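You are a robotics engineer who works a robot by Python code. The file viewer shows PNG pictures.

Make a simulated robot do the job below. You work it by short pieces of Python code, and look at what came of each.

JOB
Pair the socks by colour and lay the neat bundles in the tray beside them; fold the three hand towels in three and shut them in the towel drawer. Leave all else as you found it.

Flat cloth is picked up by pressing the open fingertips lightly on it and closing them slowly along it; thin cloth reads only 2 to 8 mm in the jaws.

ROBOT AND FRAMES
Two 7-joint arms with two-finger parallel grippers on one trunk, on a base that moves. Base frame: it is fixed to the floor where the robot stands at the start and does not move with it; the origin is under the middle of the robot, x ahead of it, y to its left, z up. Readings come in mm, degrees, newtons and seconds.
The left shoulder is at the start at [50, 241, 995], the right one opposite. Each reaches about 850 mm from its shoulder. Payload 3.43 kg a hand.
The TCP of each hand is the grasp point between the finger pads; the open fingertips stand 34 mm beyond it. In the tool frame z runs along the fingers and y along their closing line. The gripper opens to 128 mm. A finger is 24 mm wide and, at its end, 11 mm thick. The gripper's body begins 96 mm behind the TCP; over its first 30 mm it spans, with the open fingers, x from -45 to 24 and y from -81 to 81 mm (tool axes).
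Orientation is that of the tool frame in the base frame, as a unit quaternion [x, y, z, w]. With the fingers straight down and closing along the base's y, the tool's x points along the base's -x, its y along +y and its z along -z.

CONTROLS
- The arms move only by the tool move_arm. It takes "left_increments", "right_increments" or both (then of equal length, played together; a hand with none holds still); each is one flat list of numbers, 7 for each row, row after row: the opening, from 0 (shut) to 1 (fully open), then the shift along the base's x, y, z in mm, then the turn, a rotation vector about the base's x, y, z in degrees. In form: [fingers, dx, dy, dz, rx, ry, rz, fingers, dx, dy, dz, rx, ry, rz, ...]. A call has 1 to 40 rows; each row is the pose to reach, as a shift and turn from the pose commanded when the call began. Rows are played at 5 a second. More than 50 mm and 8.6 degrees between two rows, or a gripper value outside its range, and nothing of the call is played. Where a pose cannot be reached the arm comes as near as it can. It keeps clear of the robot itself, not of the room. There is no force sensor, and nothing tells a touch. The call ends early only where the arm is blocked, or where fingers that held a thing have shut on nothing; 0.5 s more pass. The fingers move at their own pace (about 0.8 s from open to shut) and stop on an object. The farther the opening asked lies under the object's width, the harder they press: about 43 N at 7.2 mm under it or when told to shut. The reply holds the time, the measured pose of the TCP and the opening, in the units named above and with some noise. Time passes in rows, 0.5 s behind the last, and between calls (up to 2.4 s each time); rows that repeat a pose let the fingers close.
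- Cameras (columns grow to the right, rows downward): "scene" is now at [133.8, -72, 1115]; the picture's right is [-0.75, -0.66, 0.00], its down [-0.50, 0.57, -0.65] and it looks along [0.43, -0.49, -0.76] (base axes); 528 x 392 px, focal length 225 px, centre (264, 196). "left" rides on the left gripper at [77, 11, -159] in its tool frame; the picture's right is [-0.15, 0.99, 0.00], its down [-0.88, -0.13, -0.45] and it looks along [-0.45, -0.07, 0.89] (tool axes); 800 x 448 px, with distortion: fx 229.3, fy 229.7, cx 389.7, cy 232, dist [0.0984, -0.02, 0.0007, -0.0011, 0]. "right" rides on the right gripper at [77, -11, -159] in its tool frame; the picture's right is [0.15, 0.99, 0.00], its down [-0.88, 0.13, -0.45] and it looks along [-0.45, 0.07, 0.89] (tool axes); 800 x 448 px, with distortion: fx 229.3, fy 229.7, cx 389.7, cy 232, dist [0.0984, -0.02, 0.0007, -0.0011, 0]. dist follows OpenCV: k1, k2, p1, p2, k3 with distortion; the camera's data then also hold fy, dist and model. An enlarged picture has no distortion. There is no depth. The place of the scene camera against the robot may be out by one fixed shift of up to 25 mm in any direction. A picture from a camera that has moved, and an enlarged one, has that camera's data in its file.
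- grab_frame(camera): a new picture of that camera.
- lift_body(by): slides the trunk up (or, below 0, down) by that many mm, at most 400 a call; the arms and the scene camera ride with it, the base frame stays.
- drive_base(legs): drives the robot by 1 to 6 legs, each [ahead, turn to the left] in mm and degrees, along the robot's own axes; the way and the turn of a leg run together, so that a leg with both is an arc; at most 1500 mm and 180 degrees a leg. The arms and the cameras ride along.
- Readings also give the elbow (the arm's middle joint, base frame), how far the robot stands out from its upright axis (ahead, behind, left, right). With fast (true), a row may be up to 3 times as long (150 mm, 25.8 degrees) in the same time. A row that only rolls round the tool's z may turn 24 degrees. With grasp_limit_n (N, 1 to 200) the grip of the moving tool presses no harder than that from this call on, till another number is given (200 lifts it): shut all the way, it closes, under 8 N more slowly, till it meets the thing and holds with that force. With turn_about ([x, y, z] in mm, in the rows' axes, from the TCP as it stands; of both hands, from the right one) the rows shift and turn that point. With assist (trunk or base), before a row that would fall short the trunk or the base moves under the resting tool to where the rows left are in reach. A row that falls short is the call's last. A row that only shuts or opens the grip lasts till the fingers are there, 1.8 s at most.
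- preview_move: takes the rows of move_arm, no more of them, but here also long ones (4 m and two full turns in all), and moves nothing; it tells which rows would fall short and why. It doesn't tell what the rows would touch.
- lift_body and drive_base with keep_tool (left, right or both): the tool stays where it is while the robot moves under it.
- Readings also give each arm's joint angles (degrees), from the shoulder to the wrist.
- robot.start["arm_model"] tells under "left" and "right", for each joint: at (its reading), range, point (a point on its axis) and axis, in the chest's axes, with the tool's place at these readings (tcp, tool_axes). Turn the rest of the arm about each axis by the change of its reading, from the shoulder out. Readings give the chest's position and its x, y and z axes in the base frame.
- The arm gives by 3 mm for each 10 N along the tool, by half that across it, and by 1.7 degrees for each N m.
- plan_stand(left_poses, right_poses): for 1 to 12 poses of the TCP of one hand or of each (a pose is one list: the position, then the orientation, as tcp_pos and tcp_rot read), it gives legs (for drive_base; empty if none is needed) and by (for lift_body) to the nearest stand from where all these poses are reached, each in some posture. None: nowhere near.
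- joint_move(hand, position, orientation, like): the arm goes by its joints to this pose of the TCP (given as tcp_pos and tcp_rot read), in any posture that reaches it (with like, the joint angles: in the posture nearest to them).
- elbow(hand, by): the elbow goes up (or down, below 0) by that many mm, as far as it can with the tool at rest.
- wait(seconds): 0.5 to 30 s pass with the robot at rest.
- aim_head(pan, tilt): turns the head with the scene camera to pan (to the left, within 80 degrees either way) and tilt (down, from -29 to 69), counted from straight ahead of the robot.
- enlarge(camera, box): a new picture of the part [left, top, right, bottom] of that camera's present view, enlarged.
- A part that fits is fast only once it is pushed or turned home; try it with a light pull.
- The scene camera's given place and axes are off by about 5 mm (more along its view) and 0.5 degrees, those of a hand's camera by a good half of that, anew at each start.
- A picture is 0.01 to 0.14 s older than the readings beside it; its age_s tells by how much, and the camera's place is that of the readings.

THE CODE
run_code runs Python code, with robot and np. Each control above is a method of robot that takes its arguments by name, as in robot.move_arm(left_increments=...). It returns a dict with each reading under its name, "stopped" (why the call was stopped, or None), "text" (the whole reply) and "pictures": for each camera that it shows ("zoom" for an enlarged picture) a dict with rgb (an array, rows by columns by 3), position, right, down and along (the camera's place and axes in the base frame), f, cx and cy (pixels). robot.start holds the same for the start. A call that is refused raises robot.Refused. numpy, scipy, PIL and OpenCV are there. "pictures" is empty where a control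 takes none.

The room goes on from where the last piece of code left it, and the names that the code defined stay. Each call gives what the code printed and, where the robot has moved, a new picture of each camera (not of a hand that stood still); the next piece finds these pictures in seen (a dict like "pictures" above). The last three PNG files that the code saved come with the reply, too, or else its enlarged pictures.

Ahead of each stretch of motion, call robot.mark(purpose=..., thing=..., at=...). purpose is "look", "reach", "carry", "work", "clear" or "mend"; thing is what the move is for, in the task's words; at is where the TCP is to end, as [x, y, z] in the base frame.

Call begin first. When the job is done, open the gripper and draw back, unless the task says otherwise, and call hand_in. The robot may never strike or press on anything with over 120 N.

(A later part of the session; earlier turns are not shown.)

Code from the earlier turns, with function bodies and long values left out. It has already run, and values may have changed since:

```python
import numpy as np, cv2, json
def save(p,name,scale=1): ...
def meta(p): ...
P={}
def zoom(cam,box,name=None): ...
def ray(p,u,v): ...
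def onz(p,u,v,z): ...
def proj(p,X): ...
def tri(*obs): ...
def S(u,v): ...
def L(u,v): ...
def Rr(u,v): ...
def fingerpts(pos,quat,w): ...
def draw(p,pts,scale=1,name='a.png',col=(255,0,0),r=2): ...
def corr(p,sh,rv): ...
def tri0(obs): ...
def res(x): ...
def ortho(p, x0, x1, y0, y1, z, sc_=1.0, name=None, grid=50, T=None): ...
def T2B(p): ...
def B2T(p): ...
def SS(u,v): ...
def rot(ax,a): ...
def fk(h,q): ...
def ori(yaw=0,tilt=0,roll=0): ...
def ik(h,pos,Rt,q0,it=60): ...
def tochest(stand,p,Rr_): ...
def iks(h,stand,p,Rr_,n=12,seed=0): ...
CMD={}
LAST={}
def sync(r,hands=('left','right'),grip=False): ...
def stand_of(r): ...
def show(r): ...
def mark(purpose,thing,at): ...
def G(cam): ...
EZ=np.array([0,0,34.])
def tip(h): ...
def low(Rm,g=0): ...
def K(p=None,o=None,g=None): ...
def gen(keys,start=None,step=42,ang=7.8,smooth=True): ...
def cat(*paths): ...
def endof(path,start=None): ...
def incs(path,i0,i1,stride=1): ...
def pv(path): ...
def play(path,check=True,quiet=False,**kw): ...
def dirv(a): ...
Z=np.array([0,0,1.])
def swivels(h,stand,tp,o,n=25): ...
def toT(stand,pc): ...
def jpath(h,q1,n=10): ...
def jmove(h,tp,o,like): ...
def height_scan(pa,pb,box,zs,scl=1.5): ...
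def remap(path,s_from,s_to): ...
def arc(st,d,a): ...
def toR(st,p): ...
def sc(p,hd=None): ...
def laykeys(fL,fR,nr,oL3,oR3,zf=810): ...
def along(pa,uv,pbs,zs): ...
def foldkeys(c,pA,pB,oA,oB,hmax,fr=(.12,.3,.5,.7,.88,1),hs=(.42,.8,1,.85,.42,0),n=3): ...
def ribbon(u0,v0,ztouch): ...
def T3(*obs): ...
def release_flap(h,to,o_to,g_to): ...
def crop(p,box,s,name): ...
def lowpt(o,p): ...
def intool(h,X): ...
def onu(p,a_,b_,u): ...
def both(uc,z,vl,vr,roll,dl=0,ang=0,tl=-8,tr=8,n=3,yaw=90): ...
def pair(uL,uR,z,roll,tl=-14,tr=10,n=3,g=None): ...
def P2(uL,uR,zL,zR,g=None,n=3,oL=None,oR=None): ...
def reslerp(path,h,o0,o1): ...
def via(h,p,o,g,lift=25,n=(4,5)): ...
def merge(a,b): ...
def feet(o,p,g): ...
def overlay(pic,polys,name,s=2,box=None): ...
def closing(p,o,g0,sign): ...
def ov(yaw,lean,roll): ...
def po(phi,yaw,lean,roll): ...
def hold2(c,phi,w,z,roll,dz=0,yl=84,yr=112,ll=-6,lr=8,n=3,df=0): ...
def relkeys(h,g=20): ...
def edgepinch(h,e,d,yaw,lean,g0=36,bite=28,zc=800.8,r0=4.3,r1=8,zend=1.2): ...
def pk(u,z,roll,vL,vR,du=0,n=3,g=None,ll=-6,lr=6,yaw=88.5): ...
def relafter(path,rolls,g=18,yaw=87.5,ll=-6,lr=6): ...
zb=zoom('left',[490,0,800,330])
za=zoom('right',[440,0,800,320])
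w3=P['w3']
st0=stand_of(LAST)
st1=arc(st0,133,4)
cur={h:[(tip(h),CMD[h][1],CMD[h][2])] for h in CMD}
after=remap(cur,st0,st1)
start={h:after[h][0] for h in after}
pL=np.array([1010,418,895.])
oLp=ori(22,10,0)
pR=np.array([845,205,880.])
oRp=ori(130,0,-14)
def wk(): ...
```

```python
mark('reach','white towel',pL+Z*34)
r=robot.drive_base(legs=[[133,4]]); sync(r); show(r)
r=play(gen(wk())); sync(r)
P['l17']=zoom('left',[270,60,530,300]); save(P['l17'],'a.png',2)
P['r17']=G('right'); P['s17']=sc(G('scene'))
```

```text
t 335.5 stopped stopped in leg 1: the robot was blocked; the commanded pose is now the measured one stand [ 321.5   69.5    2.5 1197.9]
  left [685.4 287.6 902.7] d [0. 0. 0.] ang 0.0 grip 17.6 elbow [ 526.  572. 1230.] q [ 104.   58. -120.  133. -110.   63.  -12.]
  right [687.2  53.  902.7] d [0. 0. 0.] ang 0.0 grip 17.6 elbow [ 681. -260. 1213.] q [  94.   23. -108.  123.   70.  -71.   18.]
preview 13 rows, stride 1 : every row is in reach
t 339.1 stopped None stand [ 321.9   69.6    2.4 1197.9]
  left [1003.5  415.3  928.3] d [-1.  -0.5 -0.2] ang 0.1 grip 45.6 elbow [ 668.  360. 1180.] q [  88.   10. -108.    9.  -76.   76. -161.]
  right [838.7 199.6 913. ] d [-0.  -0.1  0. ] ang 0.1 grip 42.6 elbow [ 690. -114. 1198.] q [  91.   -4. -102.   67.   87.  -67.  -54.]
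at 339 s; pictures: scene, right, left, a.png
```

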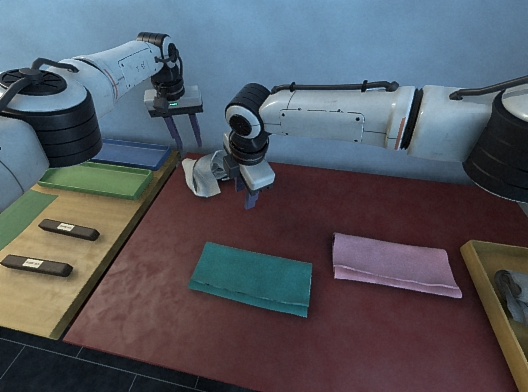

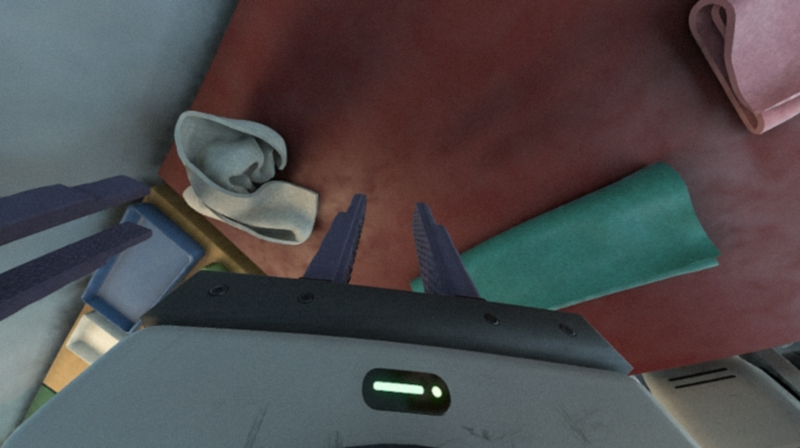

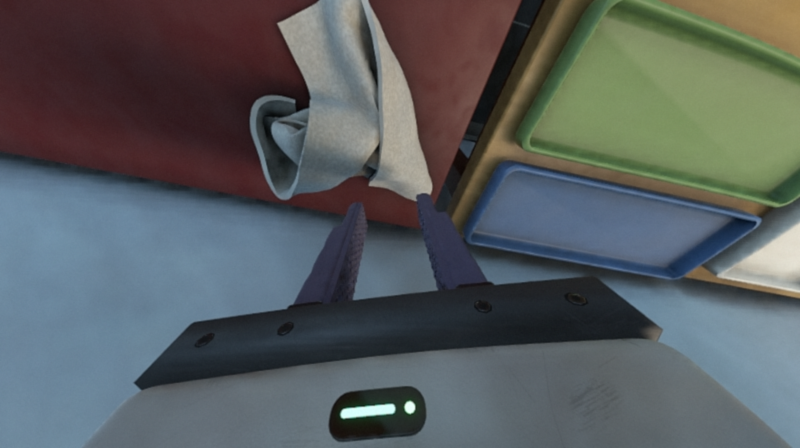

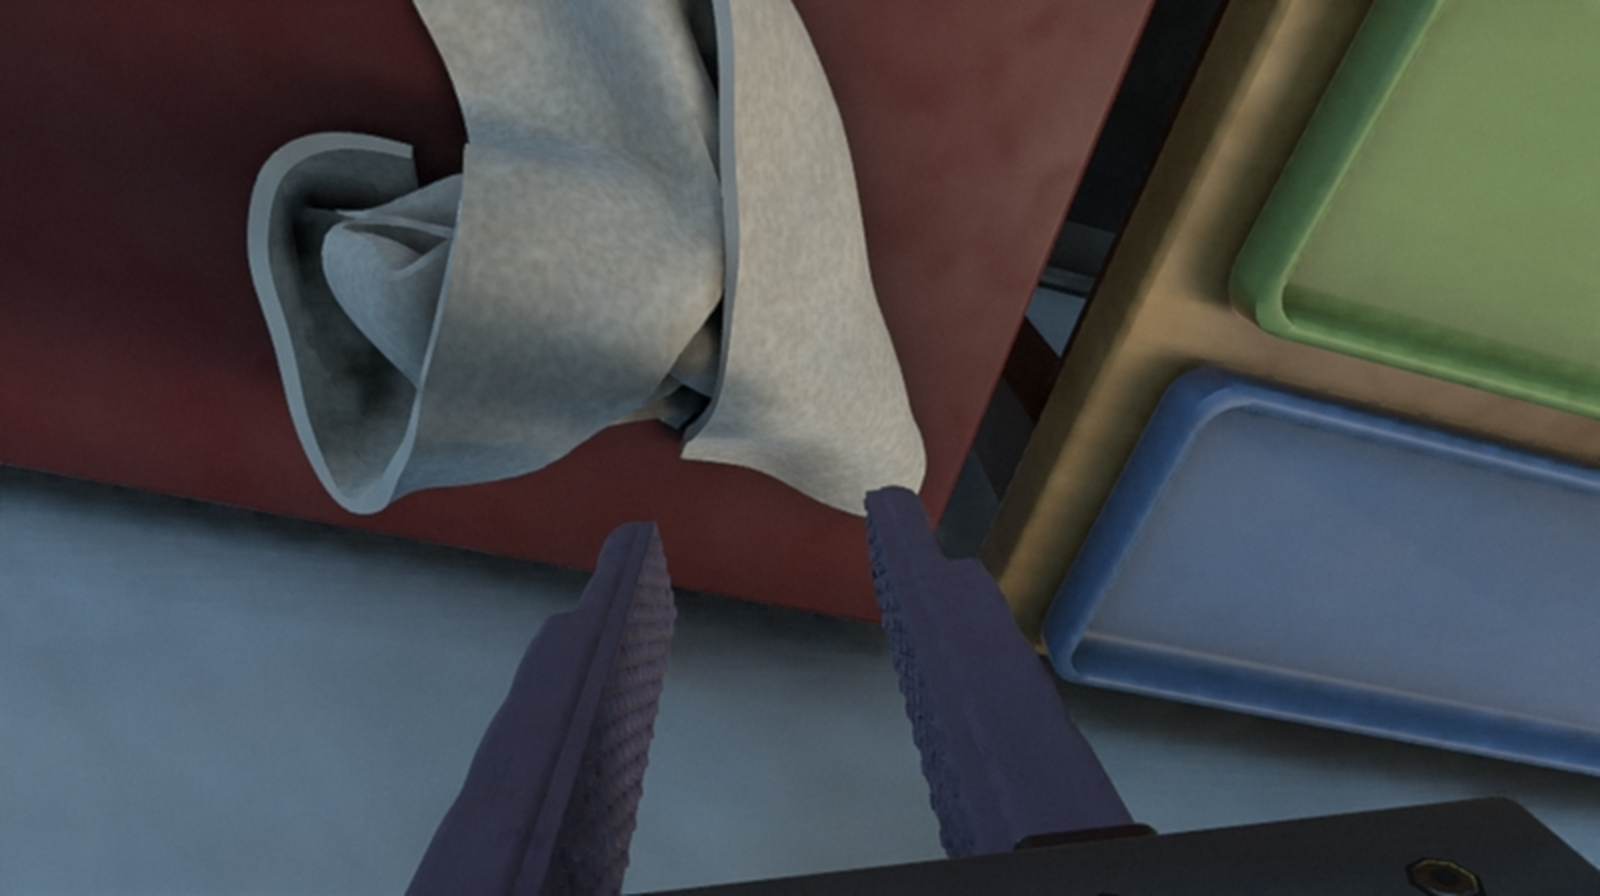

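```python
lz=P['l17']; w3=P['w3']
for nm,a,b in [('c4',(684,457),(756,211)),('edge1',(716,402),(655,240)),('edge2',(735,280),(560,360)),('lobe',(915,485),(548,82))]:
    print(nm,T3((lz,a[0]/2,a[1]/2),(w3,b[0]/2,b[1]/2)))
ortho(P['s17'],440,1120,-560,520,803,1.1,'a.png',T=T2B)
P['l18']=zoom('left',[335,135,455,215]); save(P['l18'],'b.png',2)
P['r18']=zoom('right',[165,100,335,255]); save(P['r18'],'c.png',2)
```

```text
c4 (array([1030.1,  398.4,  810.1]), [0.3, 0.3])
edge1 (array([1000.6,  402.9,  838.8]), [2.6, 2.6])
edge2 (array([964. , 399.8, 849.8]), [1.6, 1.6])
lobe (array([1043.3,  487.9,  775. ]), [4.6, 4.6])
at 339 s; pictures: a.png, b.png, c.png
```

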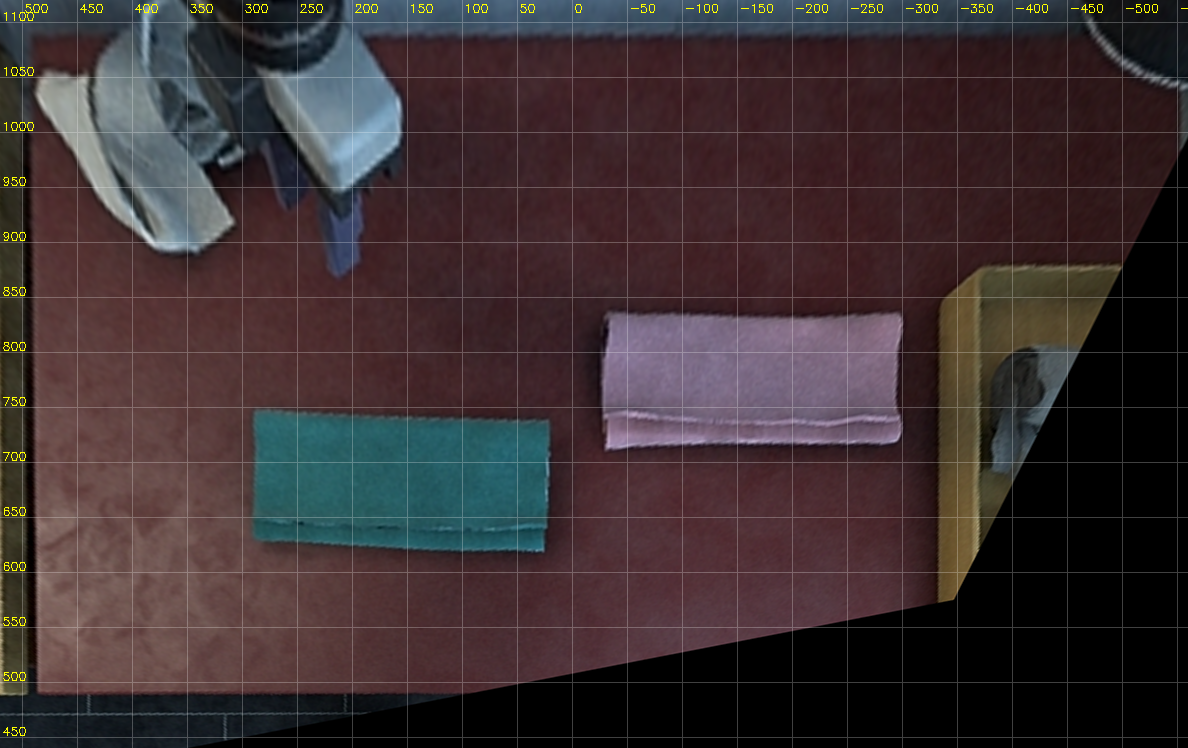

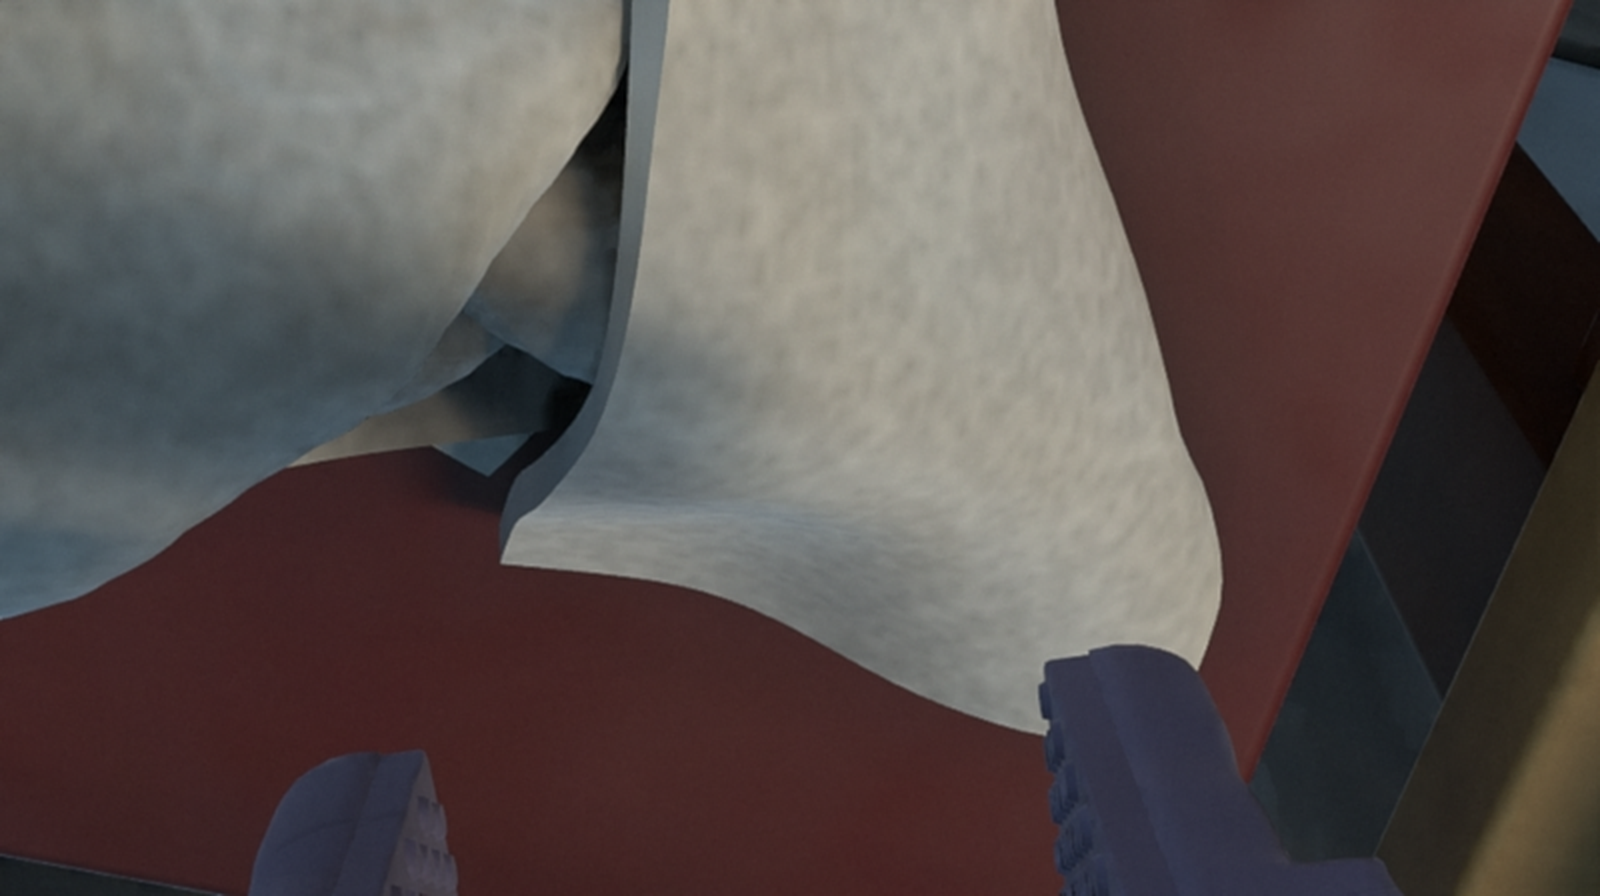

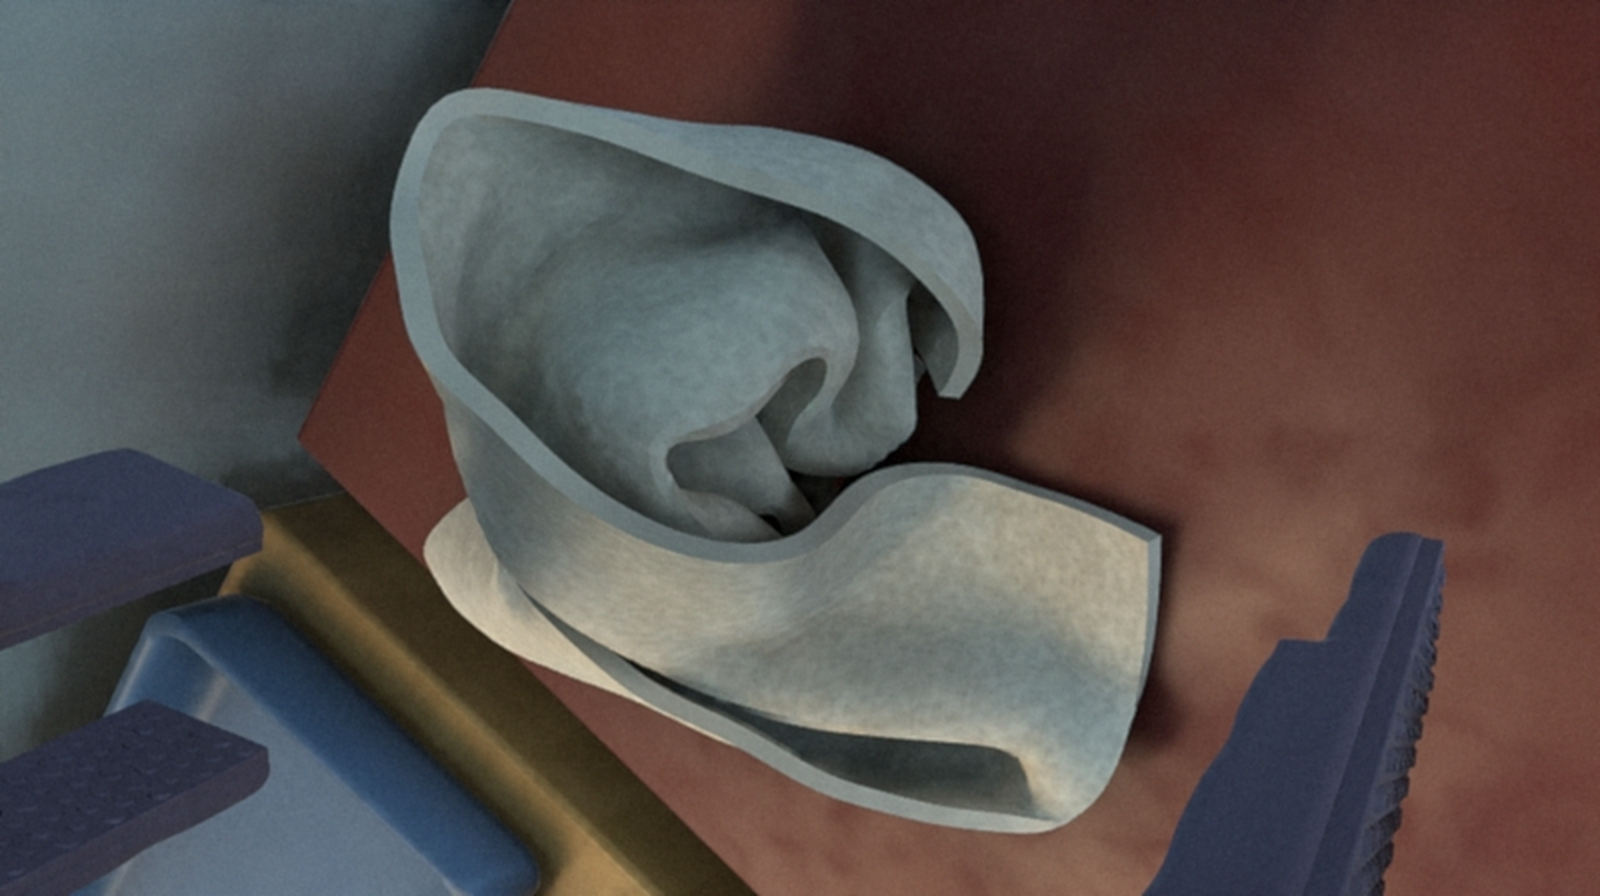

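```python
z=P['l18']
for nm,px,zz in [('c4',(502,563),810),('c3',(488,475),803),('c3b',(432,446),803),('pile edge',(290,466),803),('long1',(700,592),810),('long2',(900,680),810),('short1',(517,515),815),('short2',(590,440),828)]:
    print(nm,B2T(onz(z,px[0]/2,px[1]/2,zz)))
print(T3((z,251,281.5),(w3,378,105.5)))
along(z,(350,296),[w3],(805,810,815,820,825)); along(z,(450,340),[w3],(805,810,815,820,825))
c4=np.array([1030,398.3,810])
oG=ori(30,20,6); print(oG.apply([0,0,1]))
gL=c4+dirv(120)*11+dirv(30)*1; gL[2]=807.5
F=feet(oG,gL,40); print(F.round(1))
overlay(z,F,'a.png'); overlay(w3,F,'b.png')
print(pv(gen([dict(L=K(gL+Z*35-dirv(30)*5,oG,40),n=4),dict(L=K(gL),n=4),dict(L=K(gL+dirv(120)*18),n=4)])))
```

```text
c4 [1030.2  397.7  810. ]
c3 [1023.7  394.6  803. ]
c3b [1021.8  388.1  803. ]
pile edge [1027.6  373.5  803. ]
long1 [1028.8  419.4  810. ]
long2 [1034.2  443.8  810. ]
short1 [1022.1  398.   815. ]
short2 [1006.7  402.8  828. ]
(array([1029.4,  397.6,  812.1]), [0.2, 0.2])
(350, 296) [1031.1  420.   805. ] [346.3  91.4]
(350, 296) [1028.8  419.4  810. ] [343.2  91. ]
(350, 296) [1026.4  418.8  815. ] [340.   90.5]
(350, 296) [1024.   418.1  820. ] [336.7  90.1]
(350, 296) [1021.6  417.5  825. ] [333.4  89.6]
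(450, 340) [1036.7  444.9  805. ] [315.8  62.2]
(450, 340) [1034.2  443.8  810. ] [313.1  62.1]
(450, 340) [1031.7  442.6  815. ] [310.2  61.9]
(450, 340) [1029.2  441.5  820. ] [307.3  61.7]
(450, 340) [1026.7  440.4  825. ] [304.4  61.6]
[ 0.2  0.3 -0.9]
[[[1005.   419.6  805.4]
  [1024.6  430.8  813.6]
  [1018.8  440.1  814.6]
  [ 999.2  428.8  806.4]]

 [[1026.2  385.8  801.4]
  [1045.7  397.1  809.6]
  [1051.5  387.8  808.6]
  [1032.   376.5  800.4]]]
preview 12 rows, stride 1 : left hand would fall short: row 7, 8, 9 (row 7: the arm is stretched; short by 7.0 mm and 0.0 degrees; another posture of the arm reaches the last pose; with assist the robot looks for a place from which the rows are in reach)
False
at 339 s; pictures: scene, a.png, b.png
```

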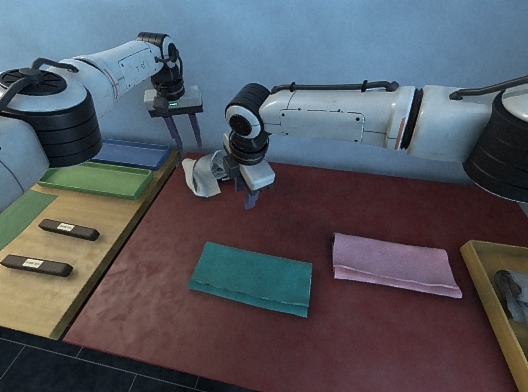

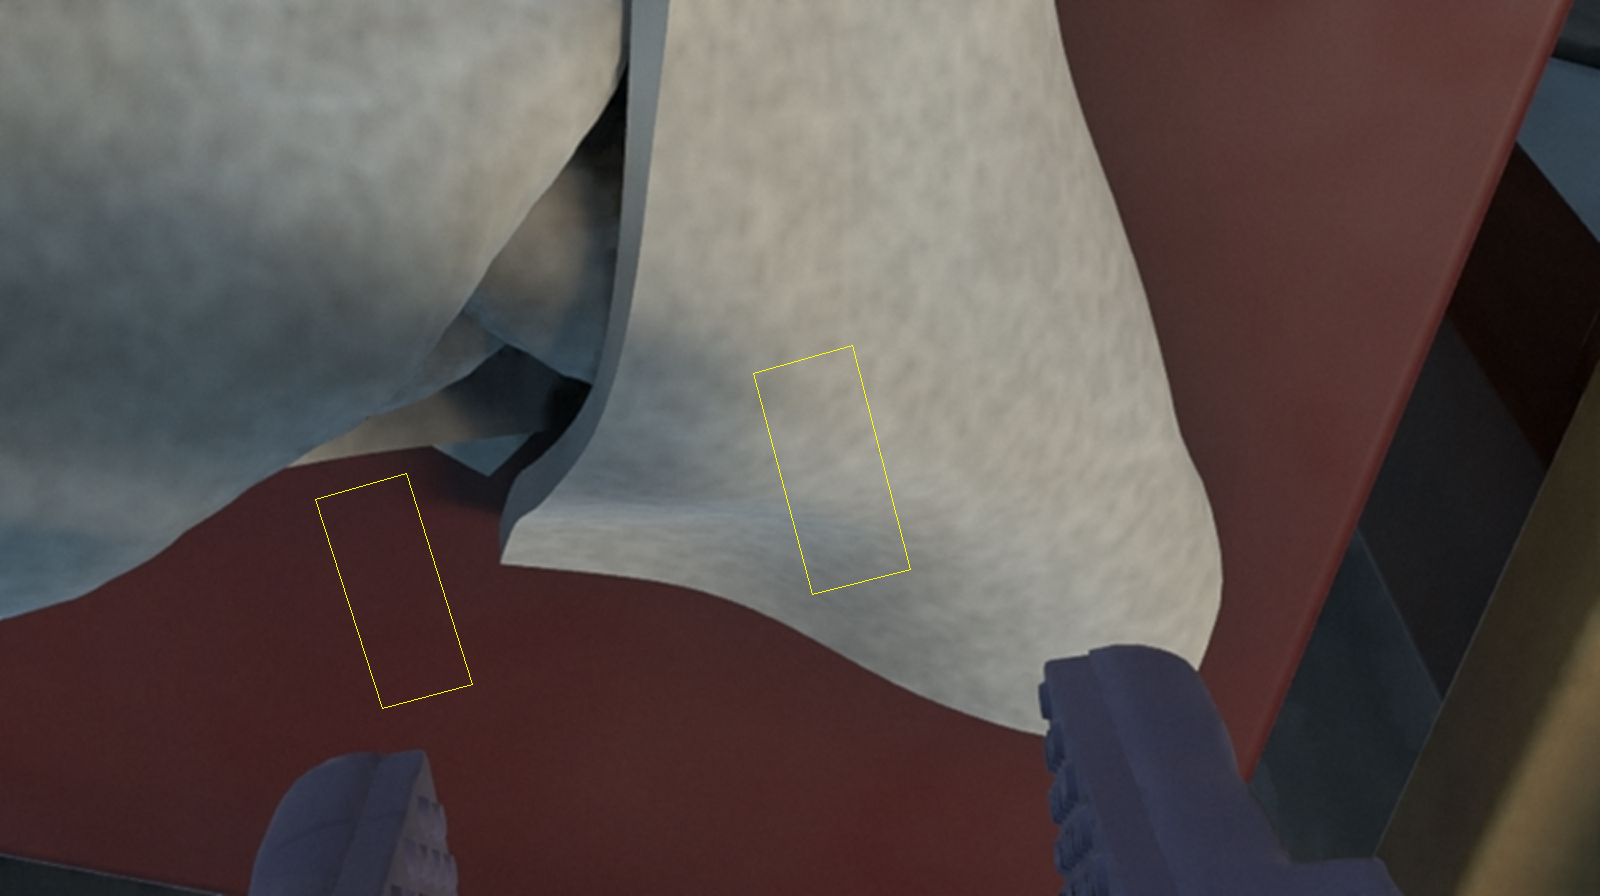

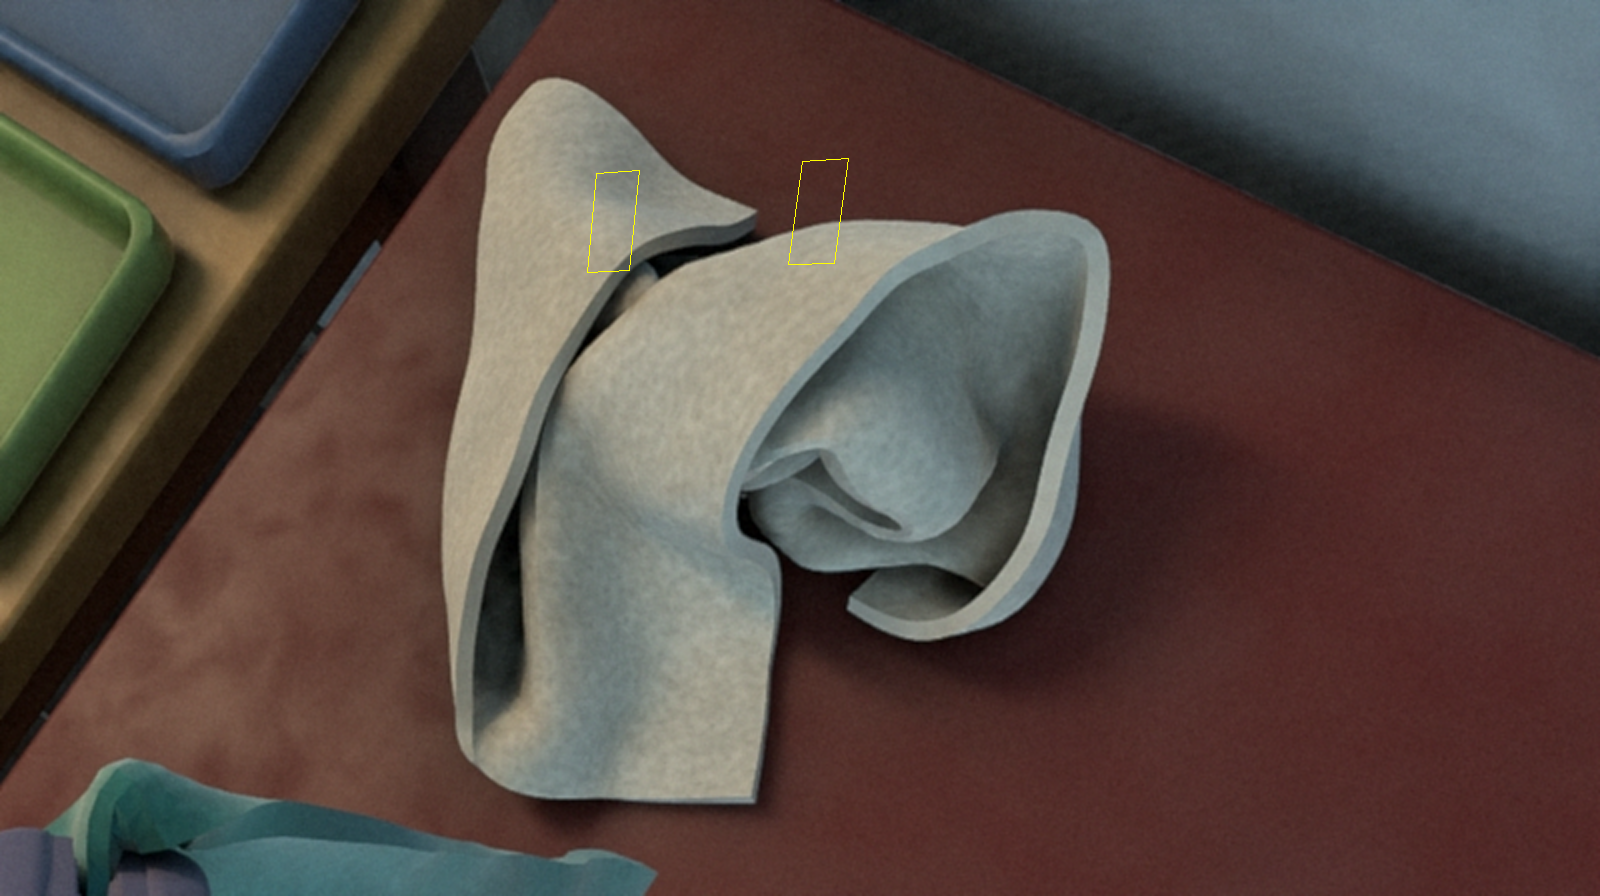

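```python
oG=ori(22,23,7); d=dirv(112)
gL=c4+d*11+dirv(22)*5.5; gL[2]=809.3
F=feet(oG,gL,42); print(F.round(1))
down=gen([dict(L=K(gL+Z*45+dirv(22)*2,oG,42),n=4),dict(L=K(gL),n=4),dict(n=1)])
shutk=[dict(L=K(gL+d*14.5+Z*1,None,13),n=7),dict(L=K(gL+d*19+Z*2,None,0),n=2),dict(n=1)]
if pv(cat(down,gen(shutk,start=endof(down)))):
    mark('reach','white towel',gL-oG.apply(EZ)); r=play(down,check=False)
    P['l18']=zoom('left',[320,140,460,240]); save(P['l18'],'a.png',2)
    save(zoom('scene',[150,110,250,200]),'b.png',2)
```

```text
[[[1012.   425.4  807. ]
  [1032.5  433.6  816.3]
  [1027.9  443.6  817.6]
  [1007.4  435.3  808.2]]

 [[1029.5  387.5  802.3]
  [1050.   395.7  811.6]
  [1054.5  385.8  810.4]
  [1034.   377.5  801. ]]]
preview 19 rows, stride 1 : every row is in reach
t 341.2 stopped None stand [ 321.9   69.6    2.4 1198.2]
  left [1021.6  401.6  840.8] d [ 1.3 -0.2  0.4] ang 0.2 grip 41.6 elbow [ 663.  371. 1148.] q [  82.   12. -117.   26.  -88.   56. -137.]
  right [838.7 199.3 913.1] d [ 0.1 -0.3  0.1] ang 0.2 grip 42.6 elbow [ 690. -114. 1198.] q [  91.   -4. -102.   67.   87.  -67.  -54.]
at 342 s; pictures: scene, left, a.png, b.png
```

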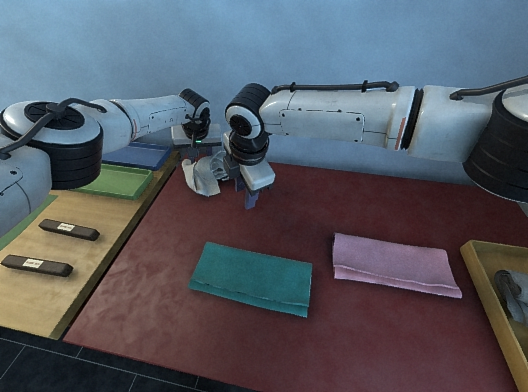

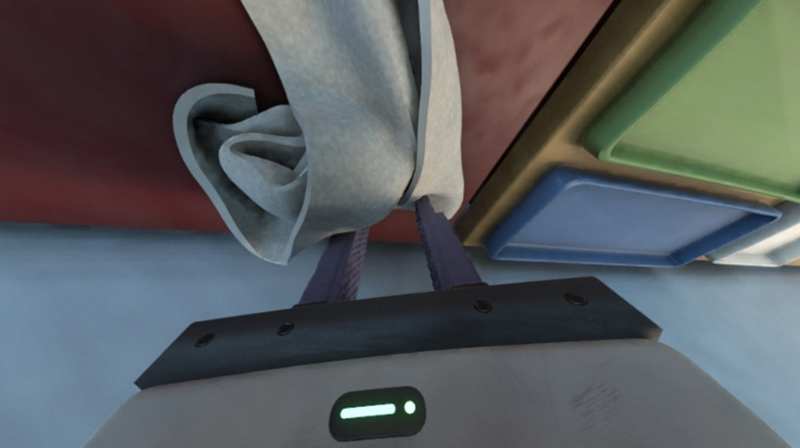

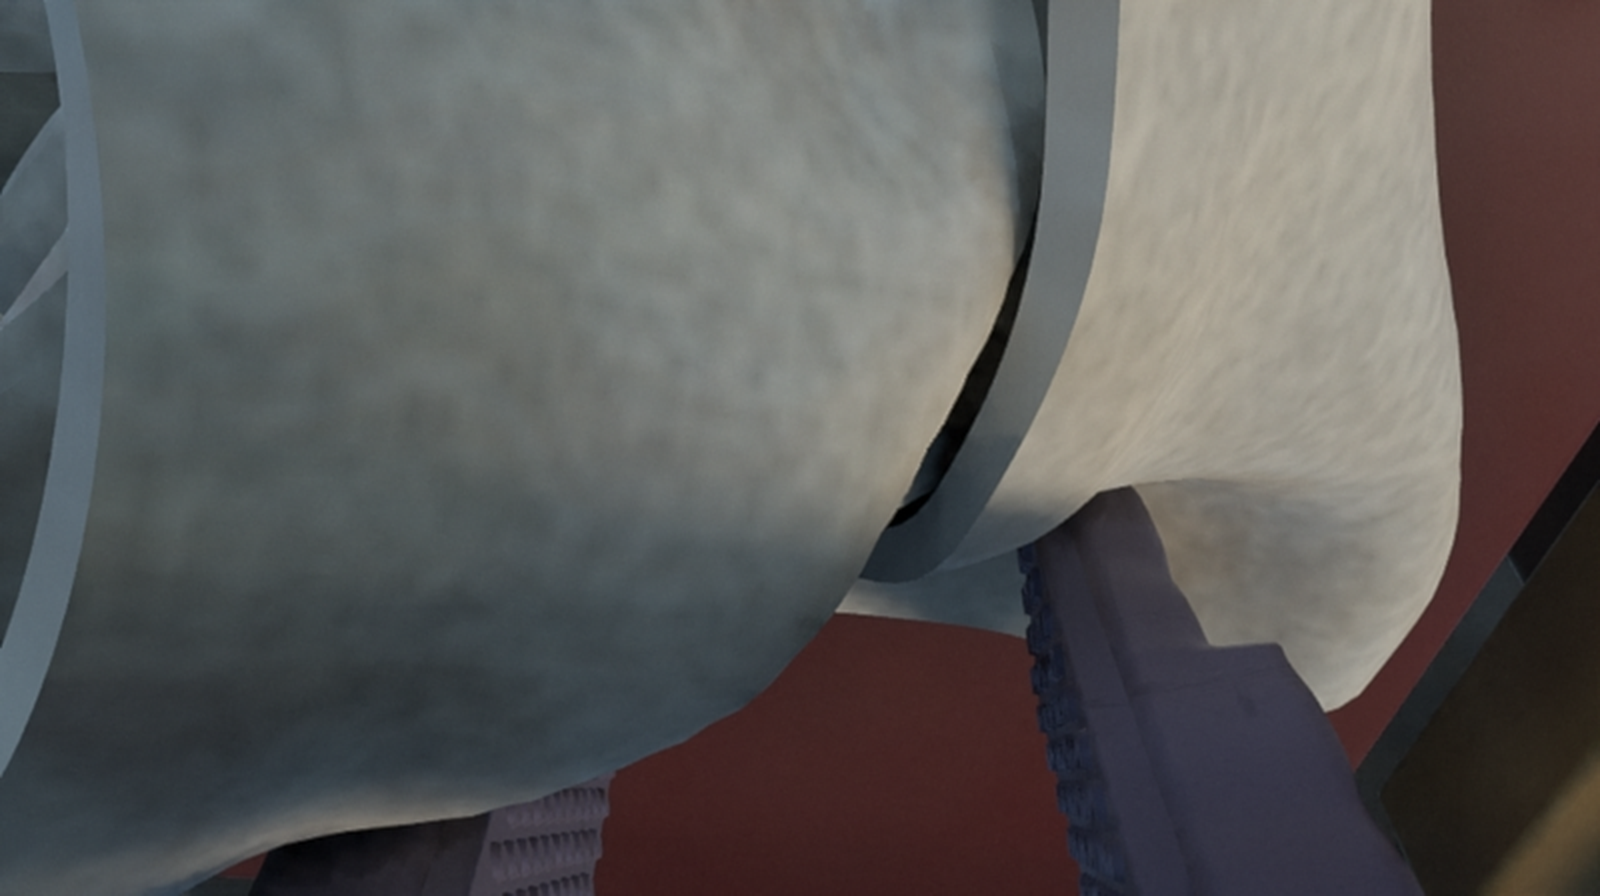

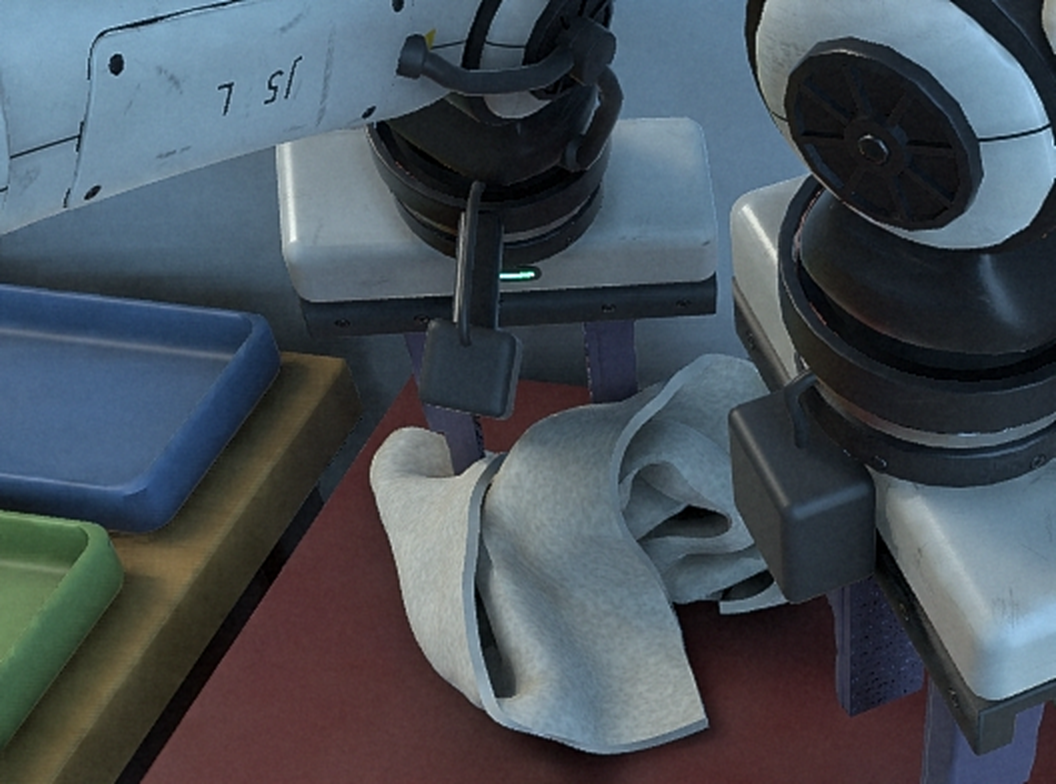

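```python
r=play(gen(shutk,smooth=False))
P['l18']=zoom('left',[320,140,460,240]); save(P['l18'],'a.png',2)
save(zoom('scene',[150,110,250,200]),'b.png',2)
```

```text
preview 10 rows, stride 1 : every row is in reach
t 344.3 stopped None stand [ 321.9   69.6    2.4 1198.2]
  left [1014.2  419.7  842.9] d [1.  0.3 0.5] ang 0.2 grip 3.6 elbow [ 658.  396. 1157.] q [  84.   16. -118.   33.  -90.   55. -135.]
  right [838.7 199.3 913.1] d [ 0.1 -0.3  0.1] ang 0.2 grip 42.6 elbow [ 690. -114. 1198.] q [  91.   -4. -102.   67.   87.  -67.  -54.]
at 344 s; pictures: scene, left, a.png, b.png
```

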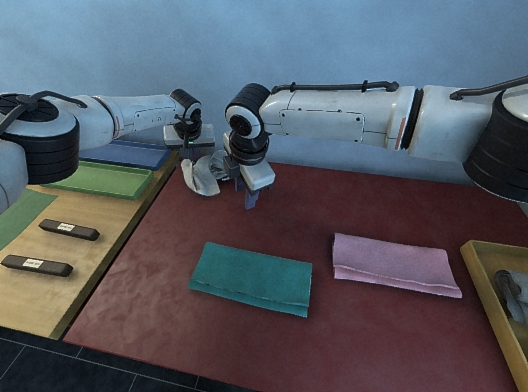

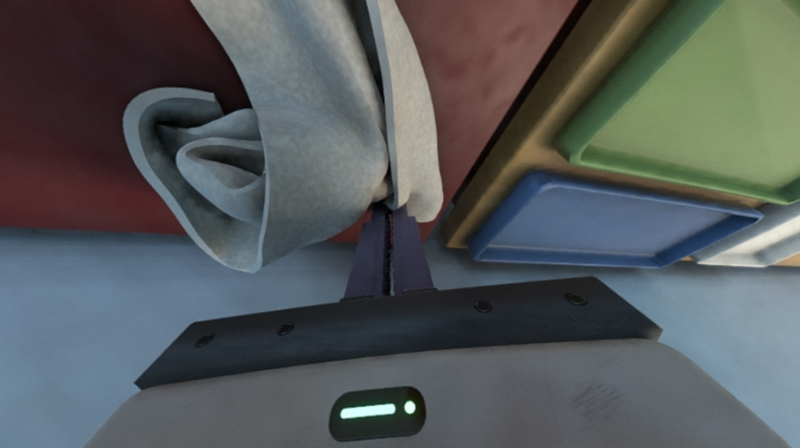

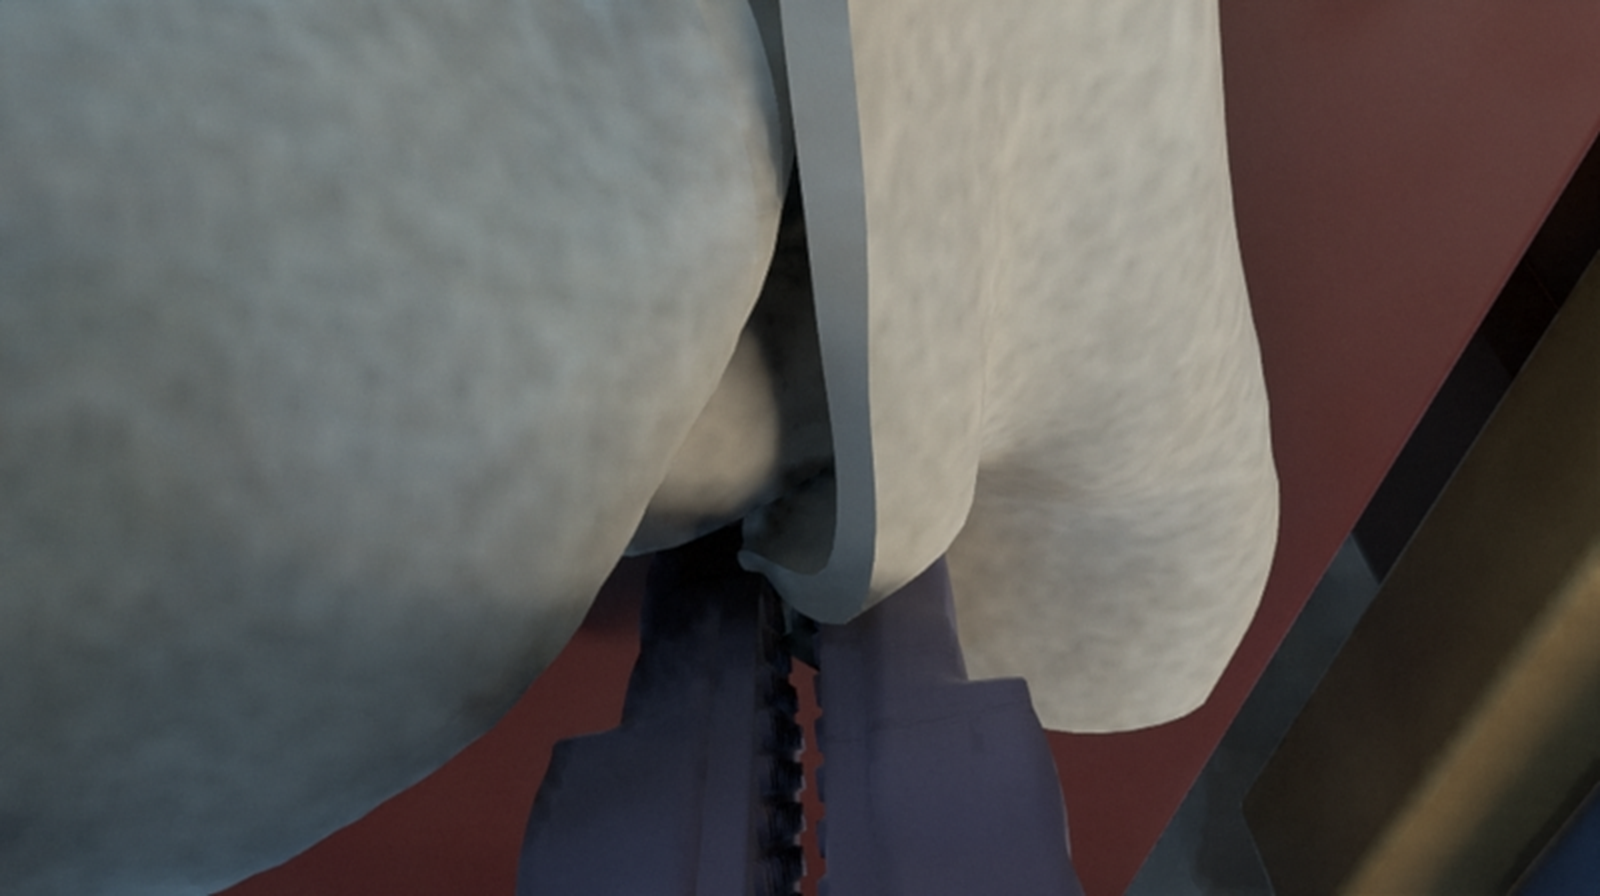

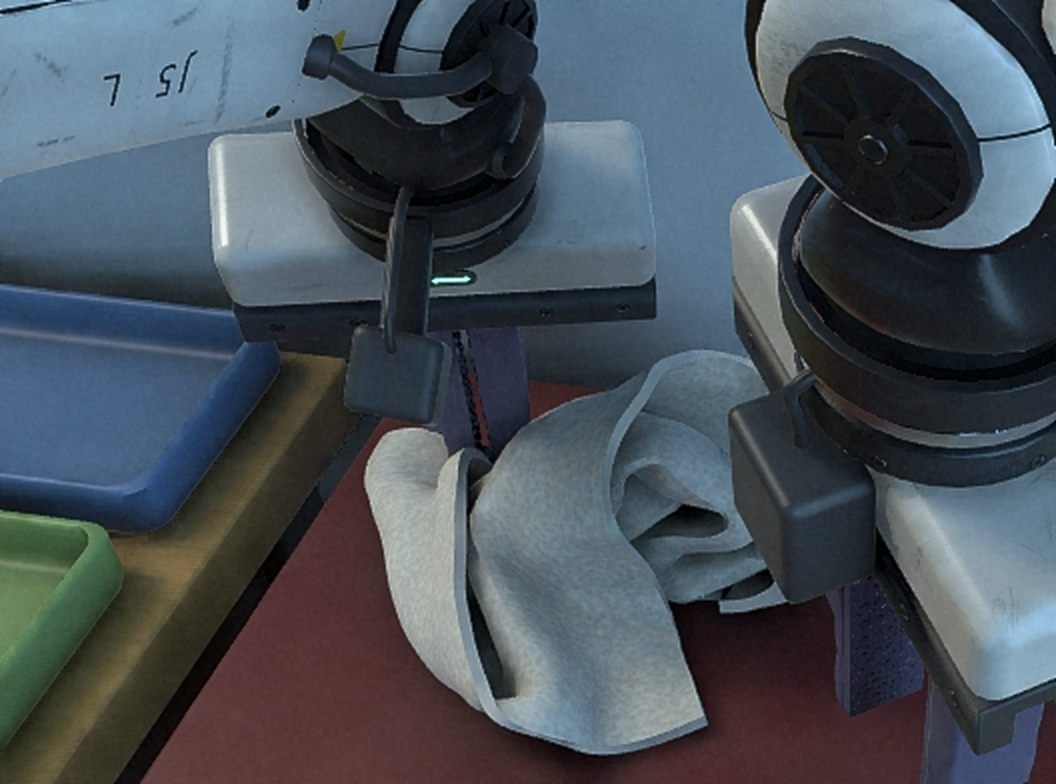

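```python
oR1=ori(135,0,-26.5); c1=np.array([910,301,809.])
gR=c1+dirv(45)*10+dirv(135)*9; gR[2]=813
pre=gR-oR1.apply([0,0,1])*20+Z*25
path=gen([dict(L=K([1018,432,858],ori(30,20,2)),n=4),dict(L=K([985,460,892],ori(55,8,-8)),R=K((tip('right')+pre)/2,ori(132,0,-20)),n=5),dict(L=K([945,475,893],ori(80,-4,-14)),R=K(pre,oR1,44),n=5)])
test=gen([dict(R=K(gR),n=3),dict(R=K(gR+dirv(45)*17),n=3)],start=endof(path))
if pv(cat(path,test)):
    mark('reach','white towel',pre-oR1.apply(EZ)); r=play(path,check=False)
    P['r18']=zoom('right',[270,60,530,300]); save(P['r18'],'a.png',2)
    P['l18']=zoom('left',[270,0,530,260]); save(P['l18'],'b.png',2)
    P['z20']=sc(zoom('scene',[150,120,270,220])); save(P['z20'],'c.png',2)
```

```text
preview 20 rows, stride 1 : right hand would fall short: row 13, 14, 15, 16, 17, 18, 19, 20 (row 13: the arm would meet the robot's body; short by 12.0 mm and 1.0 degrees; no clear posture reaches the last pose from here; it does with the base 100.0 mm ahead and 0.0 to the left and the trunk moved by -150.0; it does with the tool turned by [14.0, -26.0, 0.0] degrees about the base axes; with assist the robot looks for a place from which the rows are in reach)
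at 344 s; pictures: scene
```

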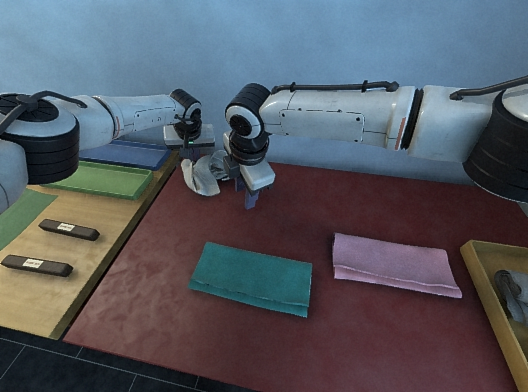

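```python
path=gen([dict(L=K([1018,432,862],ori(30,20,2)),R=K([840,175,895],ov(120,16,-10)),n=4),
          dict(L=K([975,420,990],ov(60,0,-25)),R=K([835,100,945],ov(105,32,-6)),n=6),
          dict(L=K([920,370,1150],ov(85,0,-38)),R=K([835,50,990],ov(95,48,-2),46),n=5),
          dict(L=K([868,300,1235],ov(90,0,-40)),R=K([840,40,1010],ov(90,58,0),50),n=5)])
mark('work','white towel',[846,300,1261])
r=play(path); r=robot.wait(seconds=1.0)
P['s18']=sc(G('scene')); P['r18']=G('right'); P['l18']=G('left'); save(P['s18'],'a.png',2); save(P['r18'],'b.png',2)
```

```text
preview 20 rows, stride 1 : every row is in reach
t 348.7 stopped None stand [ 321.9   69.6    2.4 1197.2]
  left [ 846.6  300.1 1261.3] d [0.4 0.1 0.3] ang 0.2 grip 3.4 elbow [ 511.  526. 1365.] q [ 138.   45. -105.  102.  -86.   78.  -36.]
  right [ 840.3   10.5 1028.1] d [ 0.3 -0.6  0.1] ang 0.3 grip 48.6 elbow [ 607. -380. 1145.] q [ 75.  49. -76.  90. 128. -56. -62.]
at 350 s; pictures: scene, right, left, a.png, b.png
```

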